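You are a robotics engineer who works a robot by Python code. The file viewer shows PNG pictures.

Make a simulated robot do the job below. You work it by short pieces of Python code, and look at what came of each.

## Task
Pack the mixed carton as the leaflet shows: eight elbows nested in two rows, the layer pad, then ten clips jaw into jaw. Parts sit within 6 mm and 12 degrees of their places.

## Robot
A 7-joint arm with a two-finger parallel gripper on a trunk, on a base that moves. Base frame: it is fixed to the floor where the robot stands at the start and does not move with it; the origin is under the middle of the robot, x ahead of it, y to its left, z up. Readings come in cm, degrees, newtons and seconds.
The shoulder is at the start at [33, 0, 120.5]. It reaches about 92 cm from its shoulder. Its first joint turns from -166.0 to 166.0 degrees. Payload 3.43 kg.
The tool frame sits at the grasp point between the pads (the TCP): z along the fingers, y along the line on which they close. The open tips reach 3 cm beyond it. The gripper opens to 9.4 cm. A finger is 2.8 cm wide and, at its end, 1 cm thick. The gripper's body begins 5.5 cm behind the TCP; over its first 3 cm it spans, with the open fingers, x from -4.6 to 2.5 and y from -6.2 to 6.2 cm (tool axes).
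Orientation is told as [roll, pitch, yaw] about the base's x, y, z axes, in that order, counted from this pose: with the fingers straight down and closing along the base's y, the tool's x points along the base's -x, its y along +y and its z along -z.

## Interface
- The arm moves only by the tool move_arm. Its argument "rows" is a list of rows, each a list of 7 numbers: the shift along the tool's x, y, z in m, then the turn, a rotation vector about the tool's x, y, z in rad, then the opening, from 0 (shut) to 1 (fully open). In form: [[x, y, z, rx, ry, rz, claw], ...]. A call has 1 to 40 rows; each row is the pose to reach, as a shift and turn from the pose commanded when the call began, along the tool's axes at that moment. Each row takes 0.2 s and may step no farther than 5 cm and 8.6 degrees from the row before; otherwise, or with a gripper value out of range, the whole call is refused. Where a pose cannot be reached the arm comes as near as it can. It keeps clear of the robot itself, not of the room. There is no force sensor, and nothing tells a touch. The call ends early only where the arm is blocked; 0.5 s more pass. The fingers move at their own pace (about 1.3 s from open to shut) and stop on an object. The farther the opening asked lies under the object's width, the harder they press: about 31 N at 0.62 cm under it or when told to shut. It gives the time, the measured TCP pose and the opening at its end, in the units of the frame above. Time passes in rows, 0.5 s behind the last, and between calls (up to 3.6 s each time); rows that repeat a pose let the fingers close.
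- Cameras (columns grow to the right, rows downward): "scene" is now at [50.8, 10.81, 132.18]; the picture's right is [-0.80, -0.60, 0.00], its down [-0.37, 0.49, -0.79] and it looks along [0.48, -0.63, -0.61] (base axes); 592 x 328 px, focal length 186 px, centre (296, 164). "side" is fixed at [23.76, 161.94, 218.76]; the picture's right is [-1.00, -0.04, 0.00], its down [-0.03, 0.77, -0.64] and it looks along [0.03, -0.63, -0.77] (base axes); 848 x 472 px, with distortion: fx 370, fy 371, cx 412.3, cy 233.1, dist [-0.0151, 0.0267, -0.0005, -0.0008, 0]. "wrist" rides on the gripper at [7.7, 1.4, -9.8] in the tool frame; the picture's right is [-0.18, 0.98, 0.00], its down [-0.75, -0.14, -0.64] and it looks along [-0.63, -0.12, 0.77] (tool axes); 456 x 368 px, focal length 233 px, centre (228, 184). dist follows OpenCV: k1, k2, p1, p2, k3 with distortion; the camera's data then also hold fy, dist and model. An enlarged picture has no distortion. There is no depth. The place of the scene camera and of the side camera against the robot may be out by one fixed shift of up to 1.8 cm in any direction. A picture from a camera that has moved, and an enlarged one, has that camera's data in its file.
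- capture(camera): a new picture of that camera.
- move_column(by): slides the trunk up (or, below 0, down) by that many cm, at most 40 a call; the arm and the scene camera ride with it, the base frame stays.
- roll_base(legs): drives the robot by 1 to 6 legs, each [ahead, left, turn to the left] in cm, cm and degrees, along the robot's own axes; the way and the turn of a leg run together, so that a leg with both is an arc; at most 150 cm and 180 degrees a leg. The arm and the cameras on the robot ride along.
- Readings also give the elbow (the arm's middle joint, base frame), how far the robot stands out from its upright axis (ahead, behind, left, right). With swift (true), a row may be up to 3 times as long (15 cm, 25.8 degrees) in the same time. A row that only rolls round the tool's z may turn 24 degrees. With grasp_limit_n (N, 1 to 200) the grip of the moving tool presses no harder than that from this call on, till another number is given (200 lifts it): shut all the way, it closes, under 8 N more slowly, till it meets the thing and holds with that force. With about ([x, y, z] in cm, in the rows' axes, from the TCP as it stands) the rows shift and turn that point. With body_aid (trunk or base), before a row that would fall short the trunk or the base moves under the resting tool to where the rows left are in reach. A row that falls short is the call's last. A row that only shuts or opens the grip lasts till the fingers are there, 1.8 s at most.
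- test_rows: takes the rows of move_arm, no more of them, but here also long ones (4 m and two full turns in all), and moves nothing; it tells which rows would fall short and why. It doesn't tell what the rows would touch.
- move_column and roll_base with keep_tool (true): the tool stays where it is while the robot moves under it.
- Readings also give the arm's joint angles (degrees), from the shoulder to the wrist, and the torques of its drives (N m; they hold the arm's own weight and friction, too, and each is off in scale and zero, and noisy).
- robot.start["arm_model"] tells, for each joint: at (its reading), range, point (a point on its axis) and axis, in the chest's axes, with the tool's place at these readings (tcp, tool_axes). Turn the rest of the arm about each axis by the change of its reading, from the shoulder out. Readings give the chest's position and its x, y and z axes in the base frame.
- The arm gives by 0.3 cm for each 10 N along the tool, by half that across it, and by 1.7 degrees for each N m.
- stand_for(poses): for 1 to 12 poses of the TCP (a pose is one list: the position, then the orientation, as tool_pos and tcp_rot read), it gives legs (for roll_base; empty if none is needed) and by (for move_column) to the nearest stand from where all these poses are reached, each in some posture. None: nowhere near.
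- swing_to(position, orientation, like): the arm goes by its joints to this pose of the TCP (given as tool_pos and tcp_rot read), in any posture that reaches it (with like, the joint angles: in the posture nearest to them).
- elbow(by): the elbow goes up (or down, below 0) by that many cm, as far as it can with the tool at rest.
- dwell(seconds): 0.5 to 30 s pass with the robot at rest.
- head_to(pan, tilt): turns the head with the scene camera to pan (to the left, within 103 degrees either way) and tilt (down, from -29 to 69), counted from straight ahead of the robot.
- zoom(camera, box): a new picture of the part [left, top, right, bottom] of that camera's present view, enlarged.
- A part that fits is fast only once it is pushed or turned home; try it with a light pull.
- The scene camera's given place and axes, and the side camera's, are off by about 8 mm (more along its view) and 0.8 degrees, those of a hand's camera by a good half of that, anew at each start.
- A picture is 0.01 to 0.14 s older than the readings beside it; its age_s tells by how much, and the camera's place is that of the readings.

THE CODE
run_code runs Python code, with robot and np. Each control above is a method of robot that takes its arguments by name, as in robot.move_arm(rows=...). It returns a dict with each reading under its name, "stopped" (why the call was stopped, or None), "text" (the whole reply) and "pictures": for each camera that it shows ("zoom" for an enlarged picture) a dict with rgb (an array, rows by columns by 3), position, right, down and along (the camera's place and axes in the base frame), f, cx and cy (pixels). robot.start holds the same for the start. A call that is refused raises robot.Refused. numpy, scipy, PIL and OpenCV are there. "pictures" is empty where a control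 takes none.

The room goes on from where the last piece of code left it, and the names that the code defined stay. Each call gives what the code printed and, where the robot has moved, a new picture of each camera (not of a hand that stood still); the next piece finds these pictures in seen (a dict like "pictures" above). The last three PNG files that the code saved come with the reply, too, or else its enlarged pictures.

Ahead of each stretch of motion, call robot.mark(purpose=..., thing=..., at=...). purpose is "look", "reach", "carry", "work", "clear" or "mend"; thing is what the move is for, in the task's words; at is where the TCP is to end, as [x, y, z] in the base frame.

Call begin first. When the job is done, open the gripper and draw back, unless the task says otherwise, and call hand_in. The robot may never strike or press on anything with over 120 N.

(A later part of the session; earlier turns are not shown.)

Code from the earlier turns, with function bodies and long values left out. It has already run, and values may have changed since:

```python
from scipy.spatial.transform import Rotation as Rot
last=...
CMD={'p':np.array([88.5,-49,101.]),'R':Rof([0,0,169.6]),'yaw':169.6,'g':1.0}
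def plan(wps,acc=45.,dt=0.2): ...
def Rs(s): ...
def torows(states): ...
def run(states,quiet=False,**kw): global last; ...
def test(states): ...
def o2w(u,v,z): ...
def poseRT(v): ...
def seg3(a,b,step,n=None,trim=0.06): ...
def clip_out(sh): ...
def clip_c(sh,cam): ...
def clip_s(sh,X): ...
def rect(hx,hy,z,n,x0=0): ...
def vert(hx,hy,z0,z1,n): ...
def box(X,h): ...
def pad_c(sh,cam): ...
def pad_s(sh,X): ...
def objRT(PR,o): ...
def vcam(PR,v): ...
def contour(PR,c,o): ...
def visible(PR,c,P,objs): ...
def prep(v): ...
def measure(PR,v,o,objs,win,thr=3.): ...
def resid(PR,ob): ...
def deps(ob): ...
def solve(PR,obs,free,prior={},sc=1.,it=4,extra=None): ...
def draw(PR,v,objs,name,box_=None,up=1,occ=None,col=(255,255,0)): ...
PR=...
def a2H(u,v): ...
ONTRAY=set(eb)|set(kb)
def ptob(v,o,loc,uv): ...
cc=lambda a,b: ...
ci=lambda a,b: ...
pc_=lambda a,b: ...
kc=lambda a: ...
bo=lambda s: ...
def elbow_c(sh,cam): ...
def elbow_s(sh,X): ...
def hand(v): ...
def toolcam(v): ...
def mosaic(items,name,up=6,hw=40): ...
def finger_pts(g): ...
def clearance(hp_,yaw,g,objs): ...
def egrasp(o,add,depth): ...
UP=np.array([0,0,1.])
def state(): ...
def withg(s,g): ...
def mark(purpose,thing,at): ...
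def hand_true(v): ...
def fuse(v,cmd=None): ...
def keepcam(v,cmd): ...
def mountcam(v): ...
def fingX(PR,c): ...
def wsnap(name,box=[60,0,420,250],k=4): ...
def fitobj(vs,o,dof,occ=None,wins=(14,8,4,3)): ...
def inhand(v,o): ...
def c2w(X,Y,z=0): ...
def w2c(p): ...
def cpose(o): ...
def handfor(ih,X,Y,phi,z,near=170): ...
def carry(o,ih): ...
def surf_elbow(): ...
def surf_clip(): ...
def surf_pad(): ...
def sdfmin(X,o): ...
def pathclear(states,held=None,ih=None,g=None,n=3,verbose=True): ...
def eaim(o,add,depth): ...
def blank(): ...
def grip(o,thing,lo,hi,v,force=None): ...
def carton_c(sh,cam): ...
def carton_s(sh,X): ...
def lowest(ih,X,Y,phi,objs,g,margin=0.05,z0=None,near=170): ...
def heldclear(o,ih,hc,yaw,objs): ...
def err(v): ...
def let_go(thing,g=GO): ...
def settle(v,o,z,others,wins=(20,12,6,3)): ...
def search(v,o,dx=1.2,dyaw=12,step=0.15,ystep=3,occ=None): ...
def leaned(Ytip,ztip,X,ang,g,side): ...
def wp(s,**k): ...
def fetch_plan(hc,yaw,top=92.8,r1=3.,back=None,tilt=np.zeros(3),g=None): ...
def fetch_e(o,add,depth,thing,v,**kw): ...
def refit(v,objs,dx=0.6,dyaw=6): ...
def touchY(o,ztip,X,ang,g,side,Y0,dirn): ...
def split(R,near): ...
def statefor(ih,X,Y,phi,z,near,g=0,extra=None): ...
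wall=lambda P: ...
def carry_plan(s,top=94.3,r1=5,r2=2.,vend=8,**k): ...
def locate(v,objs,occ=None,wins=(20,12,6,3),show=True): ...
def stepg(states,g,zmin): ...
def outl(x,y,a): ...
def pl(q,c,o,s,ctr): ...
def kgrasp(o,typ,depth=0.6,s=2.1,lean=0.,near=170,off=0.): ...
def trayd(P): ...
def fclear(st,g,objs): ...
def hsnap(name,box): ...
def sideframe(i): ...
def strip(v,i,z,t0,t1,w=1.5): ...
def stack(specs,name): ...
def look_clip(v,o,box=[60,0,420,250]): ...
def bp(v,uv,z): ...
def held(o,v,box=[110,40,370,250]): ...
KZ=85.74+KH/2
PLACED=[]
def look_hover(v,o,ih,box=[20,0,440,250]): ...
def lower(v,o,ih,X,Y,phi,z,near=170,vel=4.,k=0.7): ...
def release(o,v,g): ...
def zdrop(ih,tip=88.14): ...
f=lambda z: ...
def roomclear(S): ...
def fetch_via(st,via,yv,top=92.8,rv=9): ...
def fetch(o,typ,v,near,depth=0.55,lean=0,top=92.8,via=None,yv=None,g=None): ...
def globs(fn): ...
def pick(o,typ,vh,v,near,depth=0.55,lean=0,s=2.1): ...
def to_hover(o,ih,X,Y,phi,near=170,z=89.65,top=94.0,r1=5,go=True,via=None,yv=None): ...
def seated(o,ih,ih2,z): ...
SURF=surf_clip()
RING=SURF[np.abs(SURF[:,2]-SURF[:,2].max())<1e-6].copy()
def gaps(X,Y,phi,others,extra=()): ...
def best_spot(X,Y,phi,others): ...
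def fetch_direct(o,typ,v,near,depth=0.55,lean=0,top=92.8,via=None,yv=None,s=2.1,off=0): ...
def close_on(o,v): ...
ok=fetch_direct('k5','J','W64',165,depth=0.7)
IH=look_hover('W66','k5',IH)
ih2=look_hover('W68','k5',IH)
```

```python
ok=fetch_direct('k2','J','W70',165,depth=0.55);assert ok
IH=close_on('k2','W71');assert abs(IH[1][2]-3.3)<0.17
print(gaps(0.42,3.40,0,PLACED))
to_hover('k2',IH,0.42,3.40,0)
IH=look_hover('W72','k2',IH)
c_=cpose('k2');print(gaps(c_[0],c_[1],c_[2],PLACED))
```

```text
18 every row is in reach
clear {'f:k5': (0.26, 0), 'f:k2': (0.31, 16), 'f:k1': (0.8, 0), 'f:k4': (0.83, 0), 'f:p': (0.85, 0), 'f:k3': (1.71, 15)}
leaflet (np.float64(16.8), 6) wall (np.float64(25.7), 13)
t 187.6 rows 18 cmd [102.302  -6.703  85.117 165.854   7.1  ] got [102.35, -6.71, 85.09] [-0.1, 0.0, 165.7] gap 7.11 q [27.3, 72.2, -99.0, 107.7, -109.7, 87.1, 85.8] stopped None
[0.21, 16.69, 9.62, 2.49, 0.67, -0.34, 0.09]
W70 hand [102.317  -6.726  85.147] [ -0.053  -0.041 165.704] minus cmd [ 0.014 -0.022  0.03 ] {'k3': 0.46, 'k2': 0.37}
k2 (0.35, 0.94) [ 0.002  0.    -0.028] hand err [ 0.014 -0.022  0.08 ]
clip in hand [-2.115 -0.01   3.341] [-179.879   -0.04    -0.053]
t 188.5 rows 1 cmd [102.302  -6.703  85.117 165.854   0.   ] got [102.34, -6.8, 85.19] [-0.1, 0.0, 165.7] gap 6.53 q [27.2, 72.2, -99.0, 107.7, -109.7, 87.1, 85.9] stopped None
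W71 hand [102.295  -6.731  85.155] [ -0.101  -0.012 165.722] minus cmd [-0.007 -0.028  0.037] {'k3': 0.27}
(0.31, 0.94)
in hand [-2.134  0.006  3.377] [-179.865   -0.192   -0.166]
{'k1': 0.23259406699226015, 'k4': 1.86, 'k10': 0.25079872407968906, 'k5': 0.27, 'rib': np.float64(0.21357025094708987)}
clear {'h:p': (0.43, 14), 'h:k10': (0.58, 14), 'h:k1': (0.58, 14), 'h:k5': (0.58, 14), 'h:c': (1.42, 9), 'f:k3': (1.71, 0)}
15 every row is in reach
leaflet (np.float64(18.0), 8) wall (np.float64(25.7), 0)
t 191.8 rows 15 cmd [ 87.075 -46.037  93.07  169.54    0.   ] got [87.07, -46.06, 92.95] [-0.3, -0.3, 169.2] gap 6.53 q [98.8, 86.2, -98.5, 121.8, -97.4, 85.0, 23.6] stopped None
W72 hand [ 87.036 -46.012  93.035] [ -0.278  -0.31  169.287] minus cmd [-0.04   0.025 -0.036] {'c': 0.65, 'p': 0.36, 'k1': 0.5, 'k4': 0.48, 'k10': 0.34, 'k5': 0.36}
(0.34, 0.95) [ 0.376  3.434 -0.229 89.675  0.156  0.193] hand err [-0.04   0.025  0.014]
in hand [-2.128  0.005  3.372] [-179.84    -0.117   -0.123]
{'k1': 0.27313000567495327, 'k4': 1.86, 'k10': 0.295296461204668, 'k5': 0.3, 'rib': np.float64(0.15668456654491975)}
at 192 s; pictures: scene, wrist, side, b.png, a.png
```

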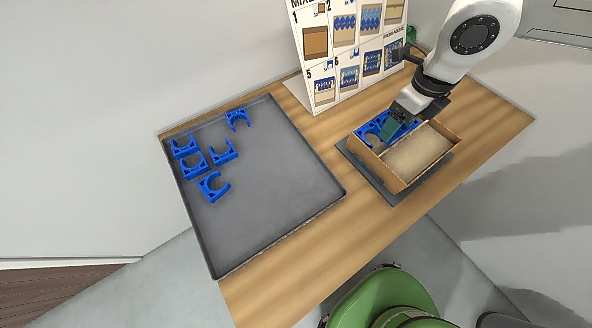

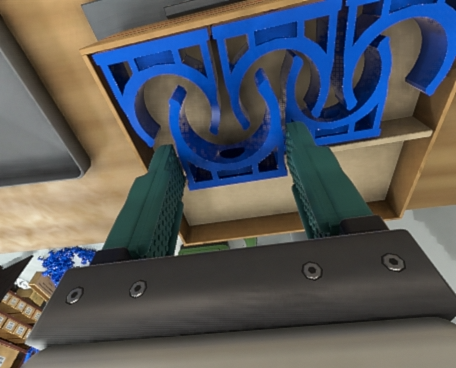

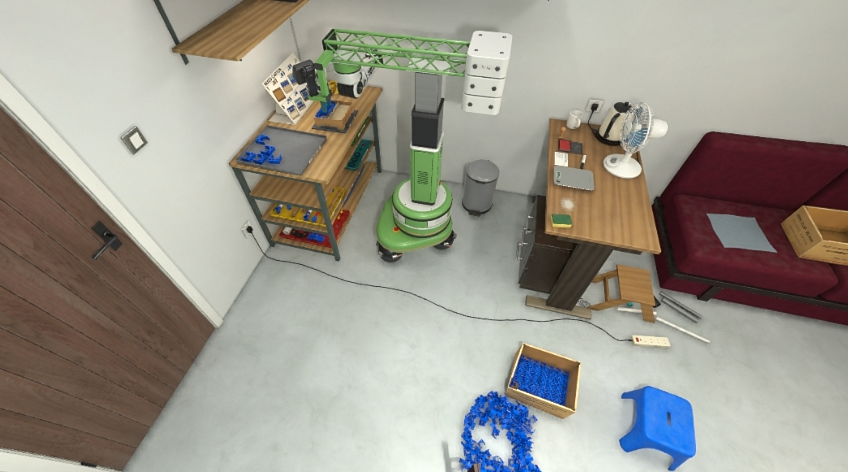

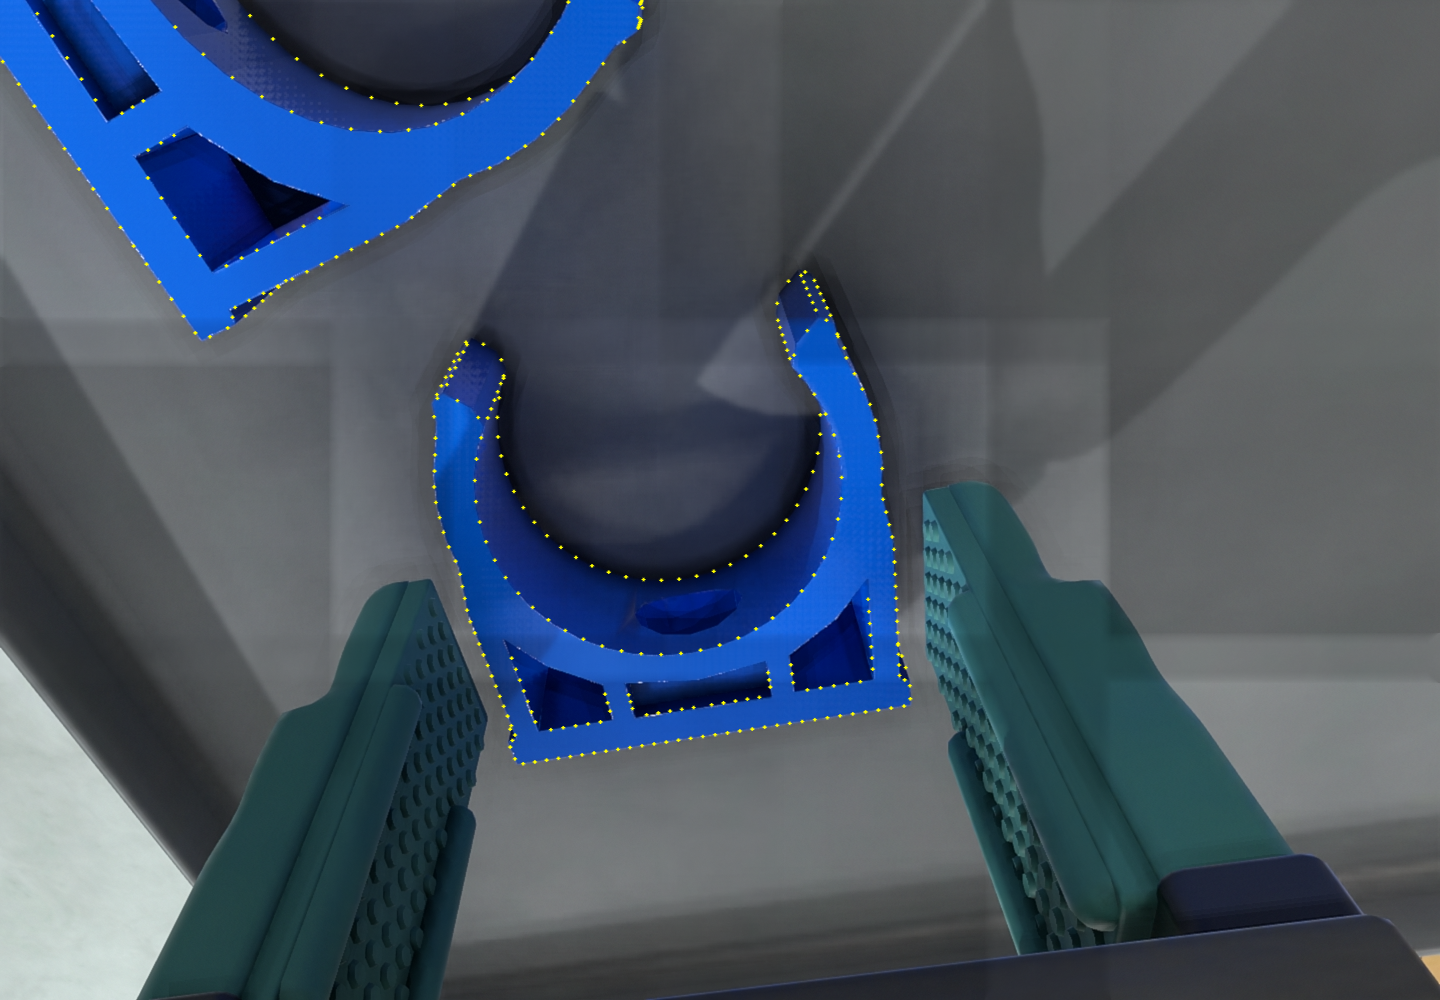

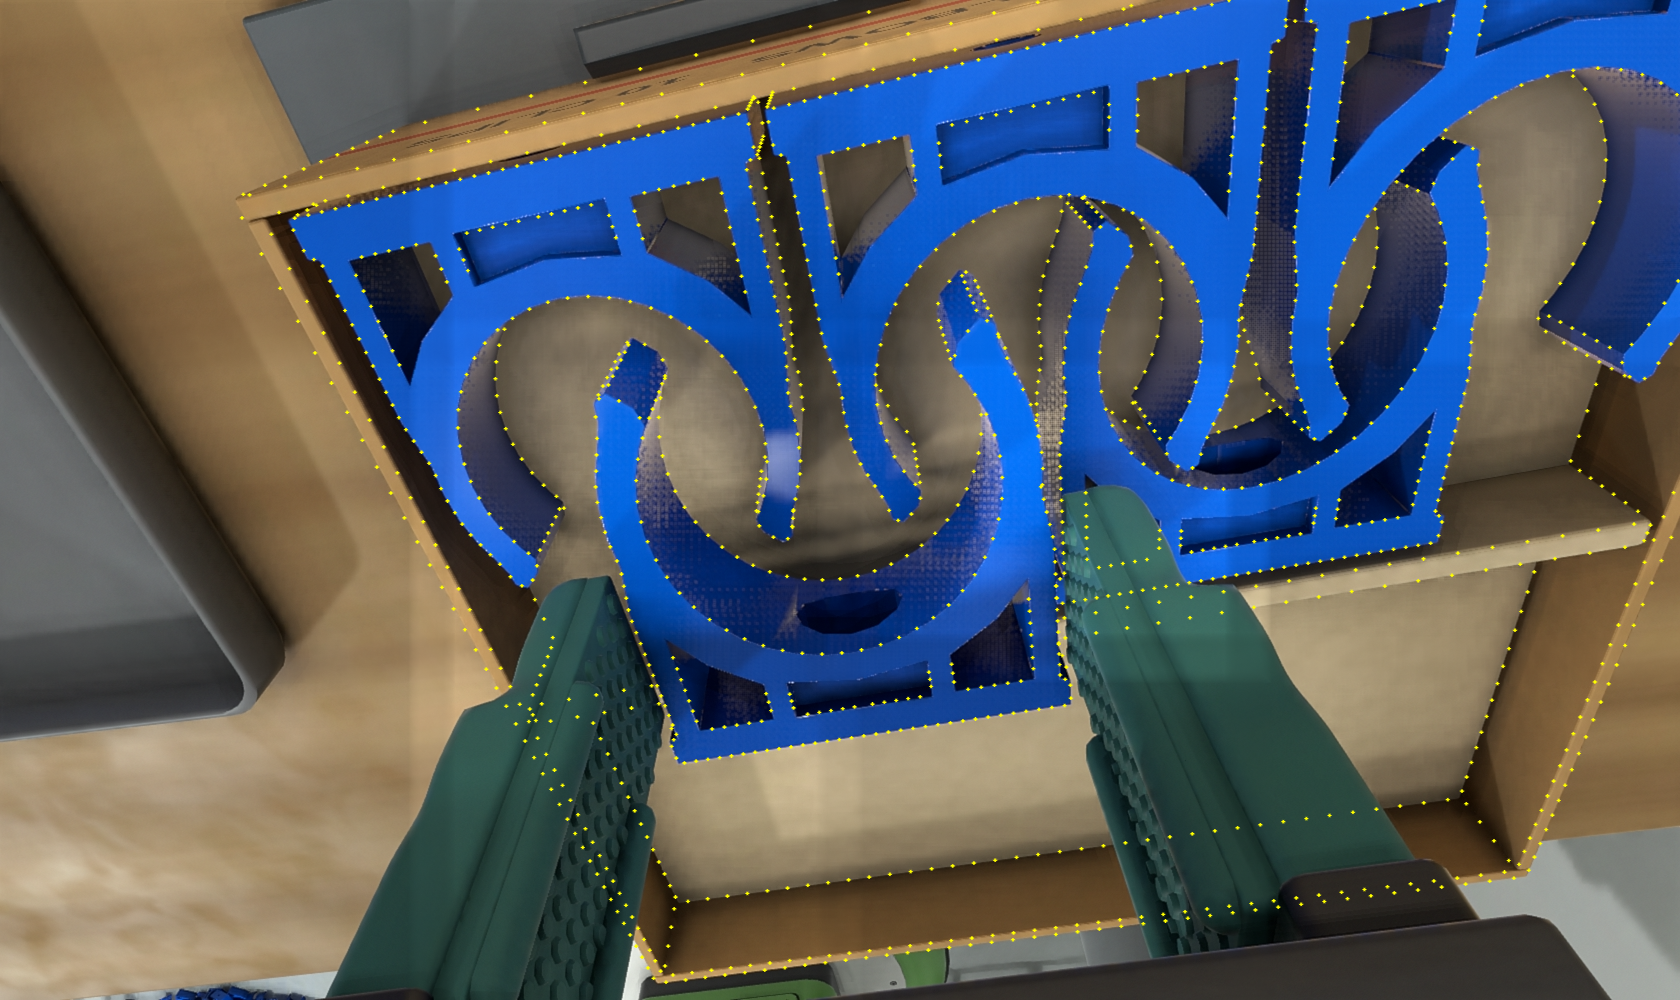

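```python
zd=zdrop(IH,88.1)
lower('W72','k2',IH,0.42,3.40,0,zd,k=0.3)
ih2=look_hover('W73','k2',IH)
assert seated('k2',IH,ih2,zd)
release('k2','W74',7.0)
st=kgrasp('k8','J',depth=0.6,near=165,lean=8,s=2.2)
S=fetch_plan(st[:3]+2*UP,st[3],tilt=st[5:8],r1=1.5);test(S);pathclear(S);roomclear(S+[st]);print(fclear(st,7.0,ONTRAY))
```

```text
clear {'f:k5': (0.12, 3), 'h:k1': (0.22, 0), 'h:p': (0.22, 0), 'h:k10': (0.24, 1), 'h:k5': (0.27, 0), 'h:e3': (0.85, 3)}
t 193.1 rows 4 cmd [ 87.077 -46.041  90.84  169.515   0.   ] got [87.08, -45.92, 90.83] [-0.3, -0.2, 169.2] gap 6.53 q [98.7, 84.5, -101.0, 121.1, -100.1, 83.5, 23.4] stopped None
torques [0.93, 15.89, 9.24, 1.75, 0.67, -0.3, 0.15]
W73 hand [ 87.037 -45.982  90.822] [ -0.264  -0.261 169.262] minus cmd [-0.04   0.059 -0.018] {'c': 1.12, 'p': 0.32, 'k1': 0.52, 'k4': 0.37, 'k10': 0.3, 'k5': 0.42}
(0.29, 0.95) [ 0.378  3.462 -0.232 87.463  0.106  0.115] hand err [-0.04   0.059  0.032]
in hand [-2.125  0.007  3.369] [-179.818   -0.145   -0.159]
t 194.5 rows 1 cmd [ 87.077 -46.041  90.84  169.515   7.   ] got [87.11, -45.94, 90.84] [-0.3, -0.2, 169.8] gap 7.26 q [98.7, 84.6, -101.1, 121.0, -100.0, 83.5, 22.9] stopped None
W74 hand [ 87.06  -46.002  90.841] [ -0.292  -0.264 169.63 ] minus cmd [-0.017  0.039  0.001] {'c': 1.2, 'p': 0.39, 'k1': 0.52, 'k4': 0.39, 'k10': 0.3, 'k5': 0.4}
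(0.3, 0.97) [ 0.364  3.446  0.263 86.85   0.     0.   ]
6dof (0.21, 0.98) [ 0.377  3.443  0.297 86.874 -0.076  0.119]
18 every row is in reach
clear {'f:k5': (0.39, 0), 'f:k2': (0.4, 0), 'f:k1': (0.86, 0), 'f:k10': (0.89, 0), 'f:p': (0.95, 0), 'f:k8': (1.21, 17)}
leaflet (np.float64(11.1), 5) wall (np.float64(2.4), 14)
({'k6': 1.84, 'k7': 2.11, 'k8': 0.25}, np.float64(0.73))
at 194 s; pictures: scene, wrist, side, a.png
```

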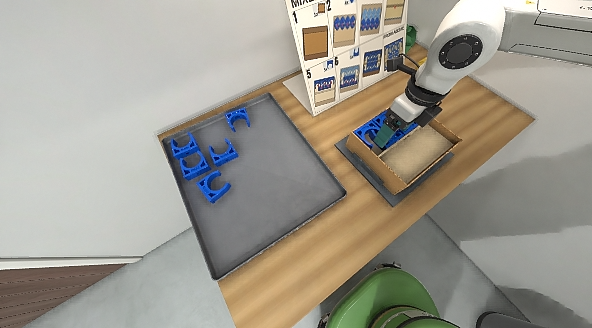

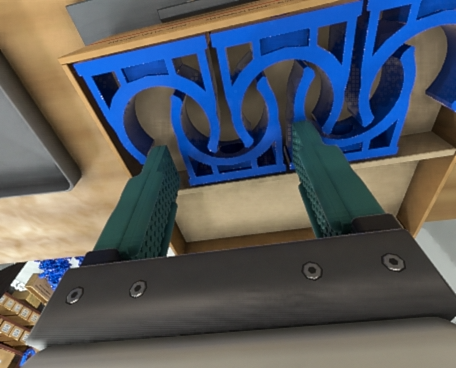

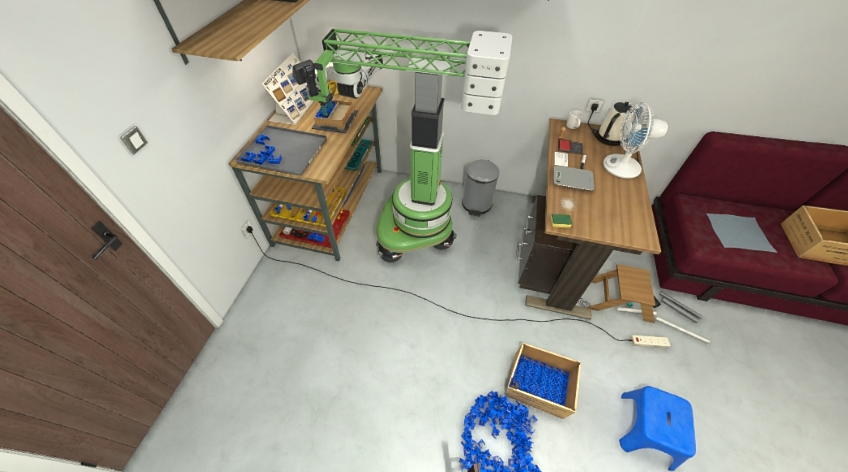

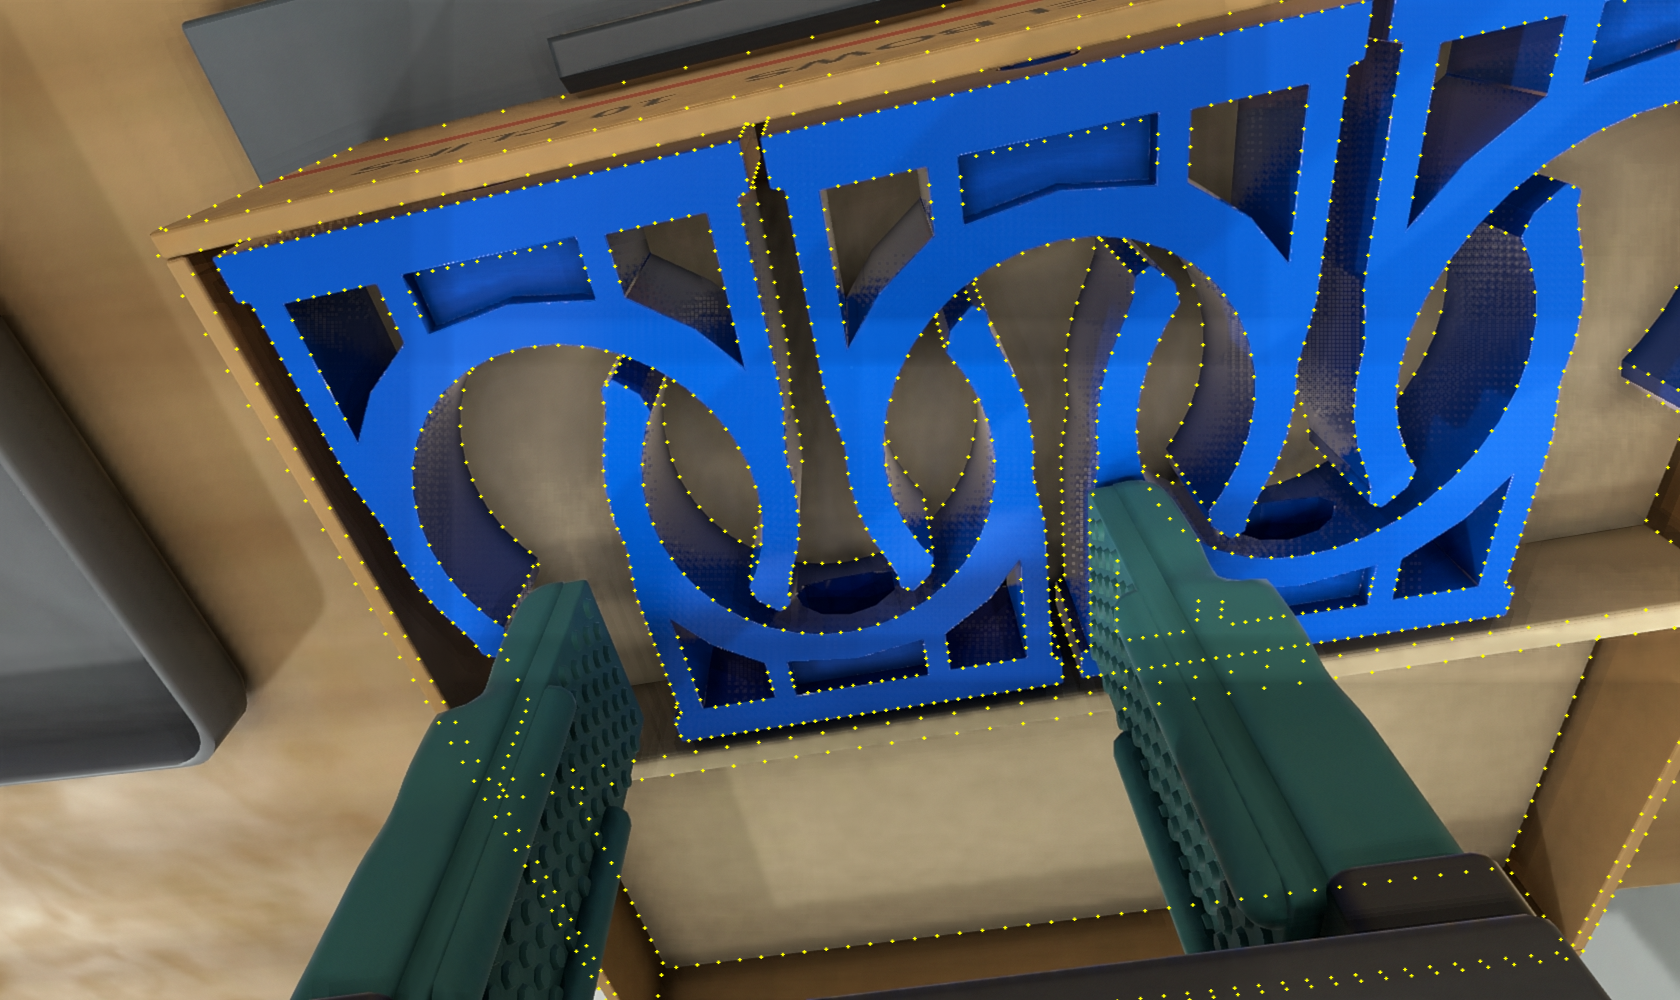

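```python
mark('reach','clip',st[:3]);run(S)
look_clip('W75','k8');draw(PR,'W75',list(ONTRAY),'b.png')
hsnap('H13',[335,80,475,205]);draw(PR,'H13',['c']+PLACED,'a.png')
```

```text
t 198.4 rows 18 cmd [127.191  -7.213  87.041 163.143   7.   ] got [127.17, -7.13, 87.04] [-0.1, 7.9, 163.3] gap 6.96 q [8.2, 77.6, -89.3, 55.8, -107.2, 79.0, 55.0] stopped None
W75 hand [127.206  -7.17   87.006] [ -0.068   7.94  163.25 ] minus cmd [ 0.016  0.042 -0.035] {'k6': 0.22, 'k7': 0.22, 'k8': 0.32}
k8 (0.32, 0.92) [ 0.    -0.001 -0.001] hand err [0.016 0.042 0.015]
clip in hand [-2.527  0.049  4.896] [179.882   7.94   -0.083]
at 198 s; pictures: scene, wrist, side, b.png, a.png
```

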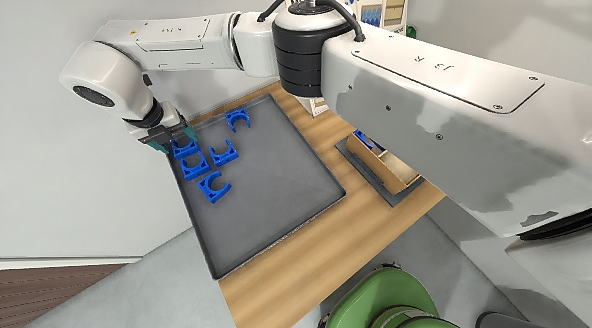

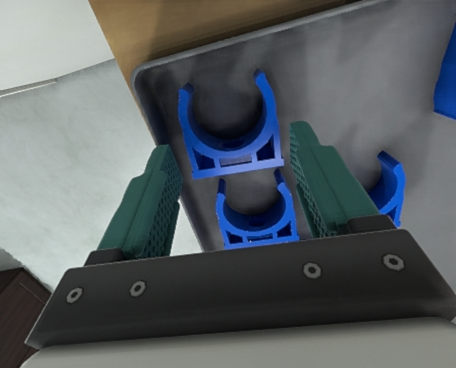

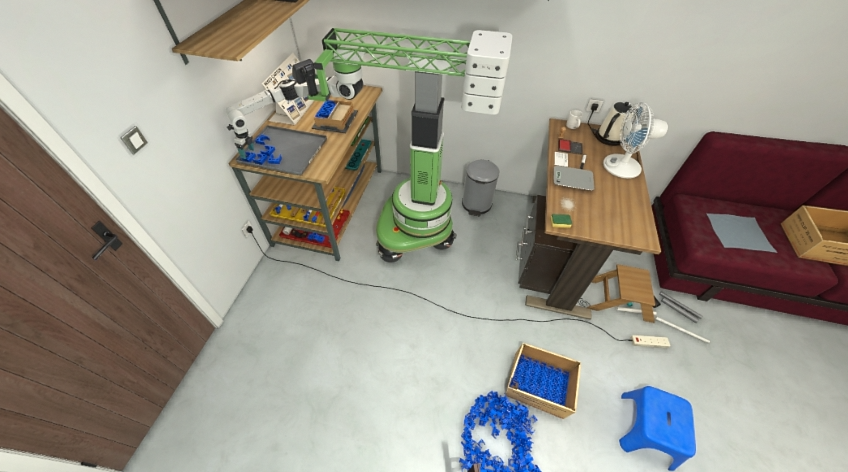

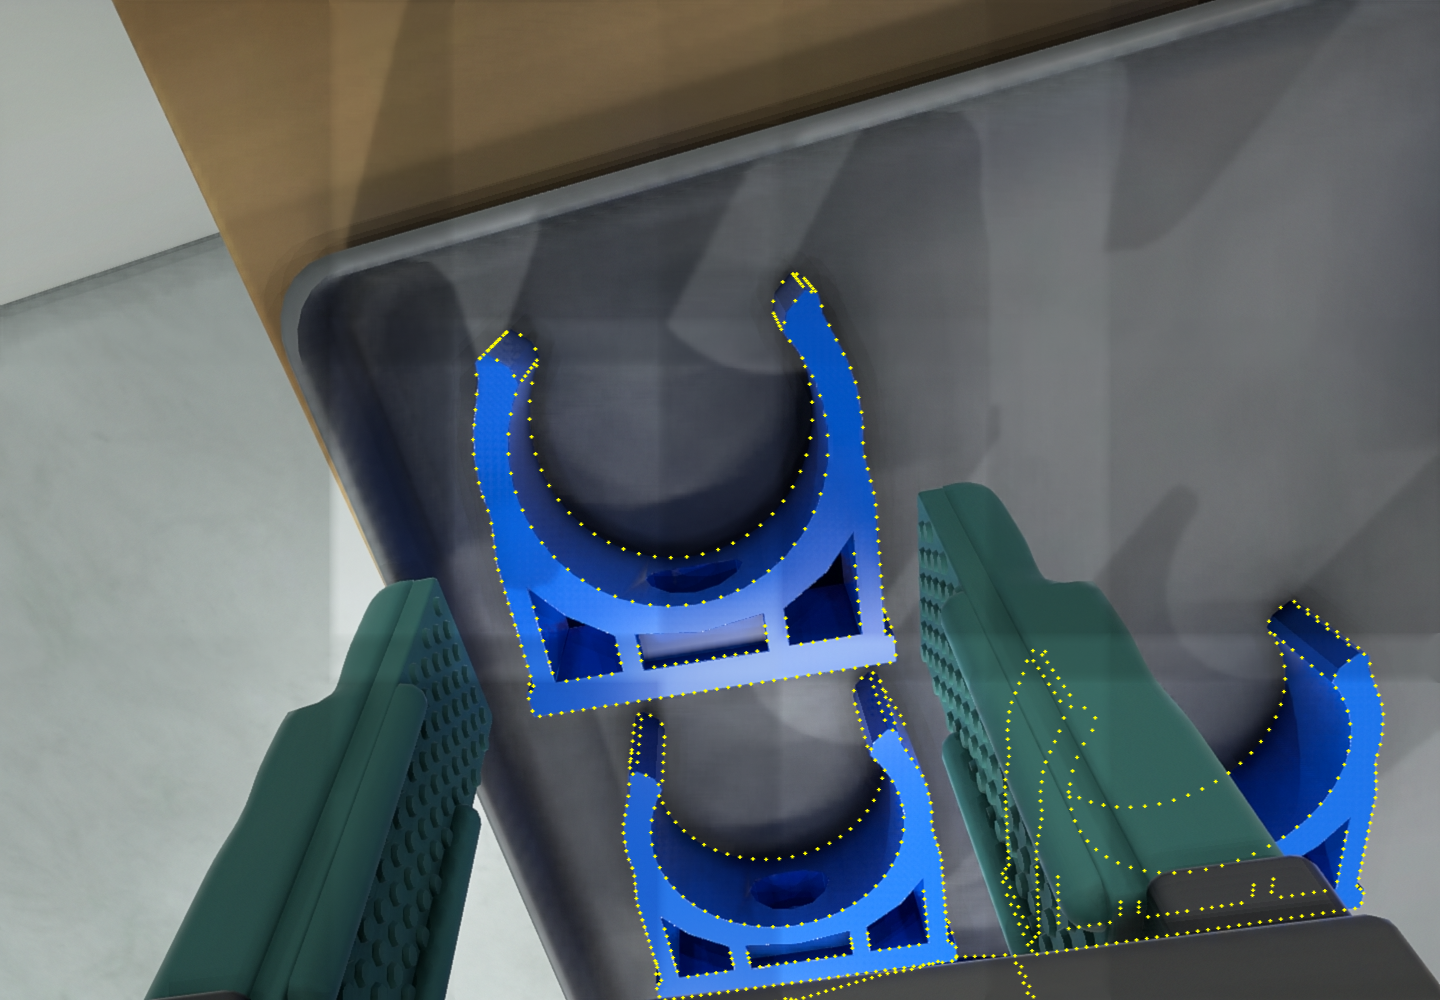

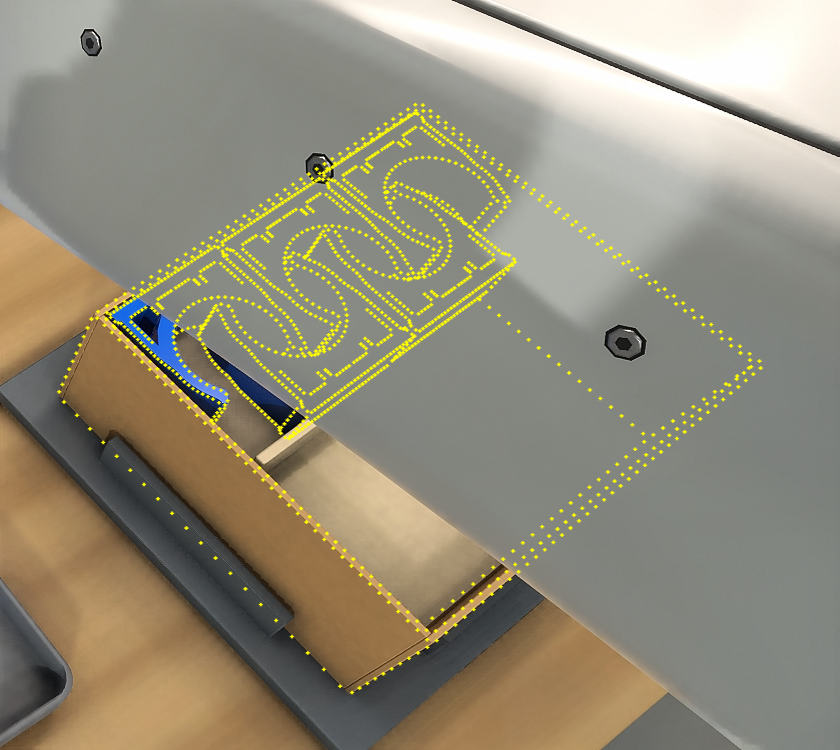

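```python
Rk,tk=objRT(PR,'k8')
ds=[((bp('W75',np.array(uu),82.5)-tk)@Rk)[:2] for uu in ((322,445.),(380,568.),(490,835.))];print(ds)
assert abs(ds[1][1])-0.3>6.96/2+1.06+0.05
IH=pick('k8','J','W75','W76',165,depth=0.6,lean=8,s=2.2)
S=to_hover('k8',IH,-8.87,0,0,go=False);print(S[-1])
```

```text
[array([5.308, 5.458]), array([3.141, 5.268]), array([-2.815,  5.063])]
t 199.4 rows 3 cmd [127.185  -7.231  85.035 163.142   7.   ] got [127.19, -7.29, 85.03] [-0.1, 7.9, 163.2] gap 6.96 q [7.9, 76.1, -89.9, 54.3, -107.9, 77.3, 54.4] stopped None
t 200.1 rows 1 cmd [127.185  -7.231  85.035 163.142   0.   ] got [127.17, -7.19, 84.89] [0.0, 7.9, 163.2] gap 6.54 q [7.8, 76.1, -90.0, 54.3, -107.9, 77.3, 54.5] stopped None
W76 hand [127.169  -7.224  84.972] [ -0.004   7.921 163.183] minus cmd [-0.015  0.007 -0.064] {'k6': 0.18}
(0.3, 0.93)
in hand [-2.208 -0.002  2.873] [179.993   7.799  -0.071]
clear {'h:c': (0.49, 19), 'h:k6': (1.4, 0), 'h:p': (1.58, 15), 'f:k3': (1.7, 0), 'h:k3': (1.7, 0), 'h:k10': (1.73, 11)}
20 every row is in reach
leaflet (np.float64(15.1), 10) wall (np.float64(2.4), 0)
[ 76.985 -47.651  92.846 169.677   0.     -1.328  -7.685   0.   ]
at 200 s; pictures: scene, wrist, side, 1218_zoom.png, 1219_zoom.png, 1220_zoom.png
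```

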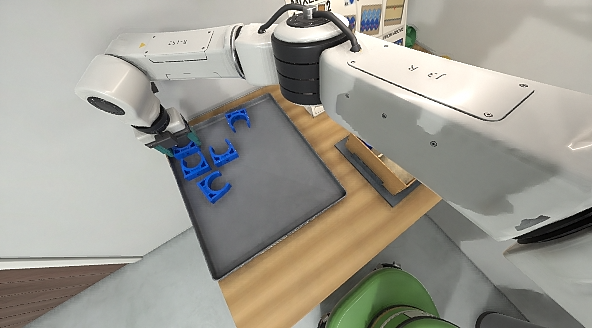

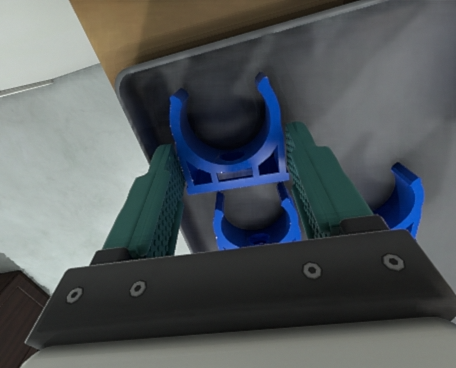

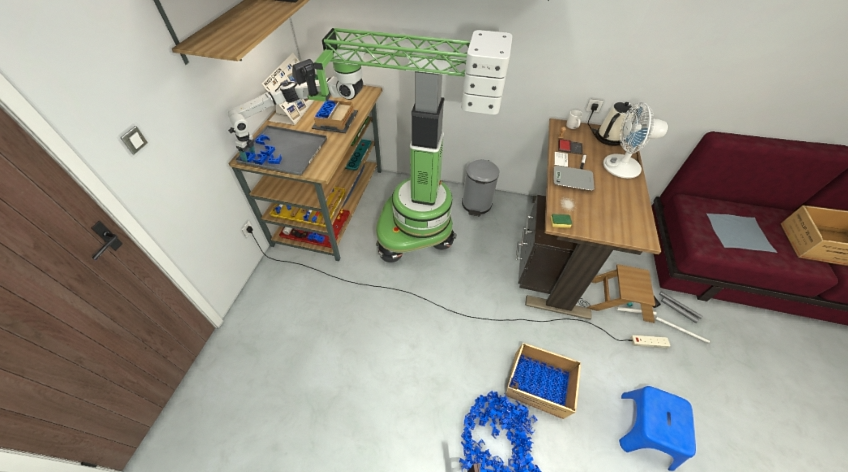

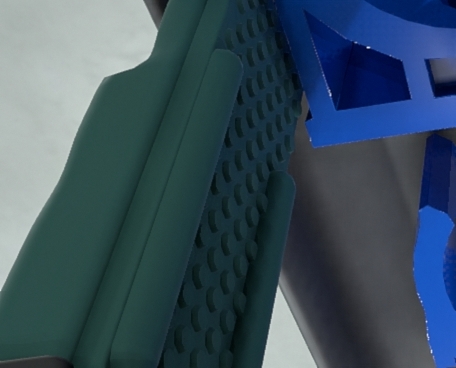

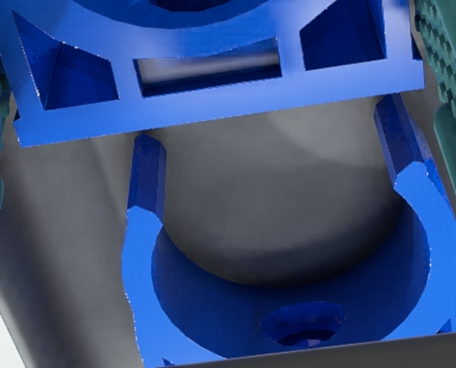

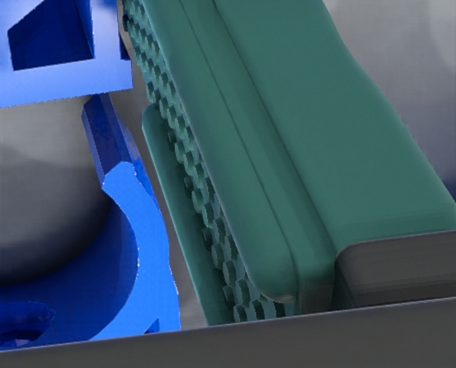

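```python
to_hover('k8',IH,-8.87,0,0)
IH=look_hover('W77','k8',IH)
```

```text
clear {'h:c': (0.49, 19), 'h:k6': (1.4, 0), 'h:p': (1.58, 15), 'f:k3': (1.7, 0), 'h:k3': (1.7, 0), 'h:k10': (1.73, 11)}
20 every row is in reach
leaflet (np.float64(15.1), 10) wall (np.float64(2.4), 0)
t 204.6 rows 20 cmd [ 76.985 -47.651  92.846 169.677   0.   ] got [76.93, -47.64, 92.95] [0.0, 7.7, 169.6] gap 6.54 q [123.1, 88.6, -102.1, 132.0, -100.6, 74.3, 9.5] stopped None
W77 hand [ 76.972 -47.699  92.882] [ -0.004   7.796 169.577] minus cmd [-0.013 -0.049  0.036] {'c': 0.79, 'p': 0.67, 'k10': 0.87, 'k5': 0.25, 'k2': 0.94}
(0.29, 0.94) [-8.874 -0.05  -0.102 89.723 -0.016  0.046] hand err [-0.013 -0.049  0.086]
in hand [-2.21  -0.002  2.885] [179.996   7.842  -0.02 ]
at 205 s; pictures: scene, wrist, side, a.png
```

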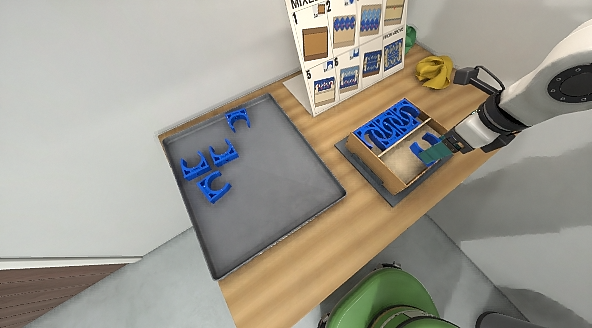

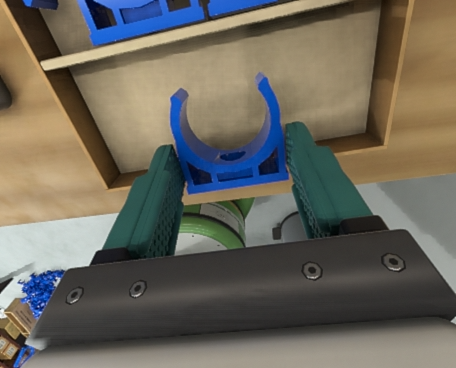

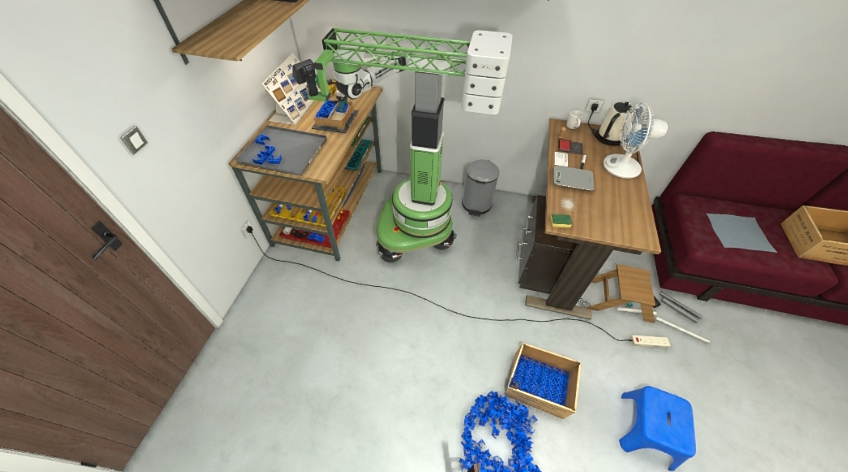

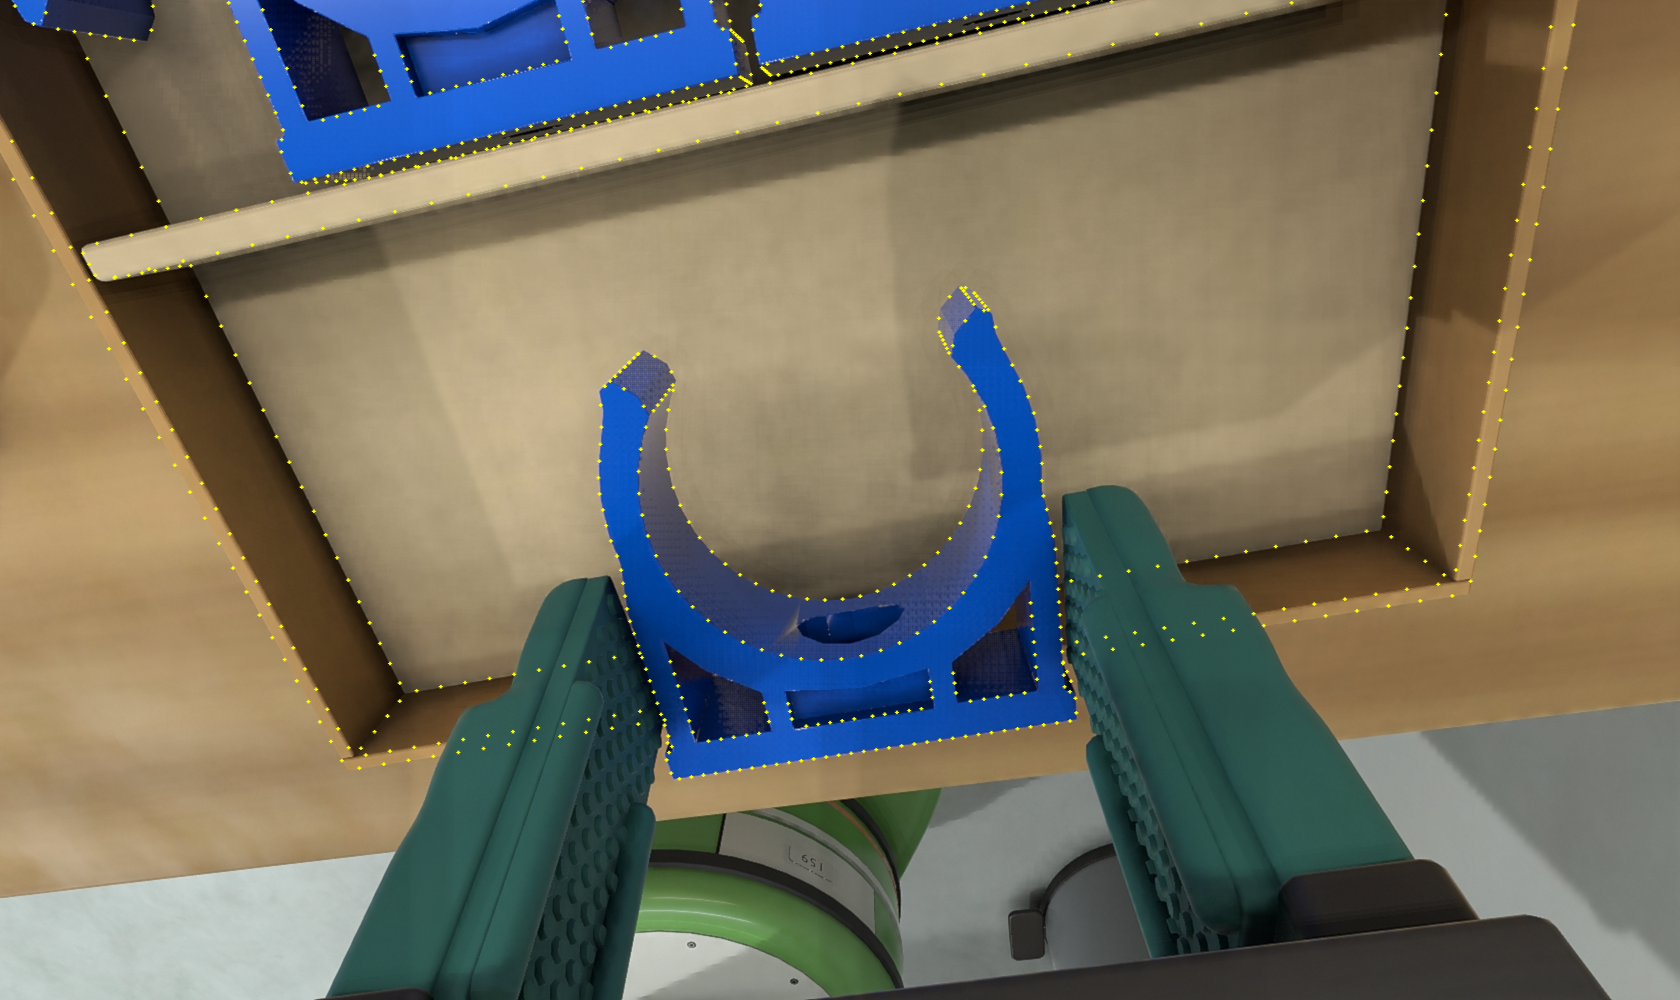

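```python
lower('W77','k8',IH,-8.86,0.0,0,KZ+0.03,k=0.4)
ih2=look_hover('W78','k8',IH)
assert seated('k8',IH,ih2,KZ+0.03)
release('k8','W79',7.0)
fetch('k7','J','W80',165)
print(fclear(kgrasp('k7','J',depth=0.55,near=165),last['finger_gap'],ONTRAY))
```

```text
clear {'h:p': (-0.01, 4), 'h:c': (0.14, 0), 'h:e7': (0.25, 4), 'h:e2': (0.27, 4), 'f:c': (0.73, 4), 'f:p': (1.4, 4)}
t 205.9 rows 5 cmd [ 76.998 -47.63   90.055 169.678   0.   ] got [77.02, -47.71, 90.0] [0.0, 7.7, 169.6] gap 6.54 q [122.7, 86.2, -105.9, 130.8, -104.7, 72.8, 9.6] stopped None
torques [0.39, 14.74, 8.95, 1.56, 0.72, -0.5, 0.14]
W78 hand [ 77.029 -47.65   90.051] [ -0.039   7.814 169.623] minus cmd [ 0.031 -0.02  -0.005] {'c': 0.71, 'p': 0.37, 'k10': 0.39, 'k5': 0.18, 'k2': 0.47}
(0.24, 0.91) [-8.826  0.007 -0.039 86.911  0.002  0.218] hand err [ 0.031 -0.02   0.045]
in hand [-2.208 -0.     2.866] [-179.991    8.032   -0.035]
t 207.3 rows 1 cmd [ 76.998 -47.63   90.055 169.678   7.   ] got [77.04, -47.74, 90.01] [0.0, 7.9, 169.5] gap 7.02 q [122.7, 86.2, -105.8, 130.7, -104.7, 72.8, 9.6] stopped None
W79 hand [ 77.049 -47.683  90.052] [ -0.035   7.873 169.601] minus cmd [ 0.052 -0.052 -0.003] {'c': 0.8, 'p': 0.44, 'k10': 0.48, 'k5': 0.08, 'k2': 0.69}
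(0.45, 0.84) [-8.836  0.002 -0.058 86.85   0.     0.   ]
6dof (0.26, 0.95) [-8.817 -0.003 -0.015 86.891 -0.011  0.055]
17 every row is in reach
clear {'f:k8': (0.23, 0), 'f:c': (0.76, 0), 'f:k7': (1.45, 16), 'f:k6': (1.45, 16), 'f:p': (1.68, 0), 'f:k1': (1.77, 2)}
leaflet (np.float64(14.4), 7) wall (np.float64(9.2), 14)
t 211.0 rows 17 cmd [117.654 -13.679  87.117 165.516   7.   ] got [117.6, -13.79, 87.13] [0.0, 0.2, 165.3] gap 7.02 q [25.8, 76.7, -92.8, 79.7, -102.7, 84.9, 58.5] stopped None
W80 hand [117.547 -13.766  87.067] [ -0.03   0.07 165.46] minus cmd [-0.107 -0.087 -0.051] {'k3': 0.23, 'k6': 0.21, 'k7': 0.31, 'k9': 0.25}
k7 (0.36, 0.93) [ 0.003  0.001 -0.033] hand err [-0.107 -0.087 -0.001]
clip in hand [-2.022 -0.107  5.256] [-179.977    0.07    -0.029]
({'k3': 2.07, 'k6': 0.32, 'k7': 0.28}, np.float64(9.31))
at 211 s; pictures: scene, wrist, side, a.png, b.png
```

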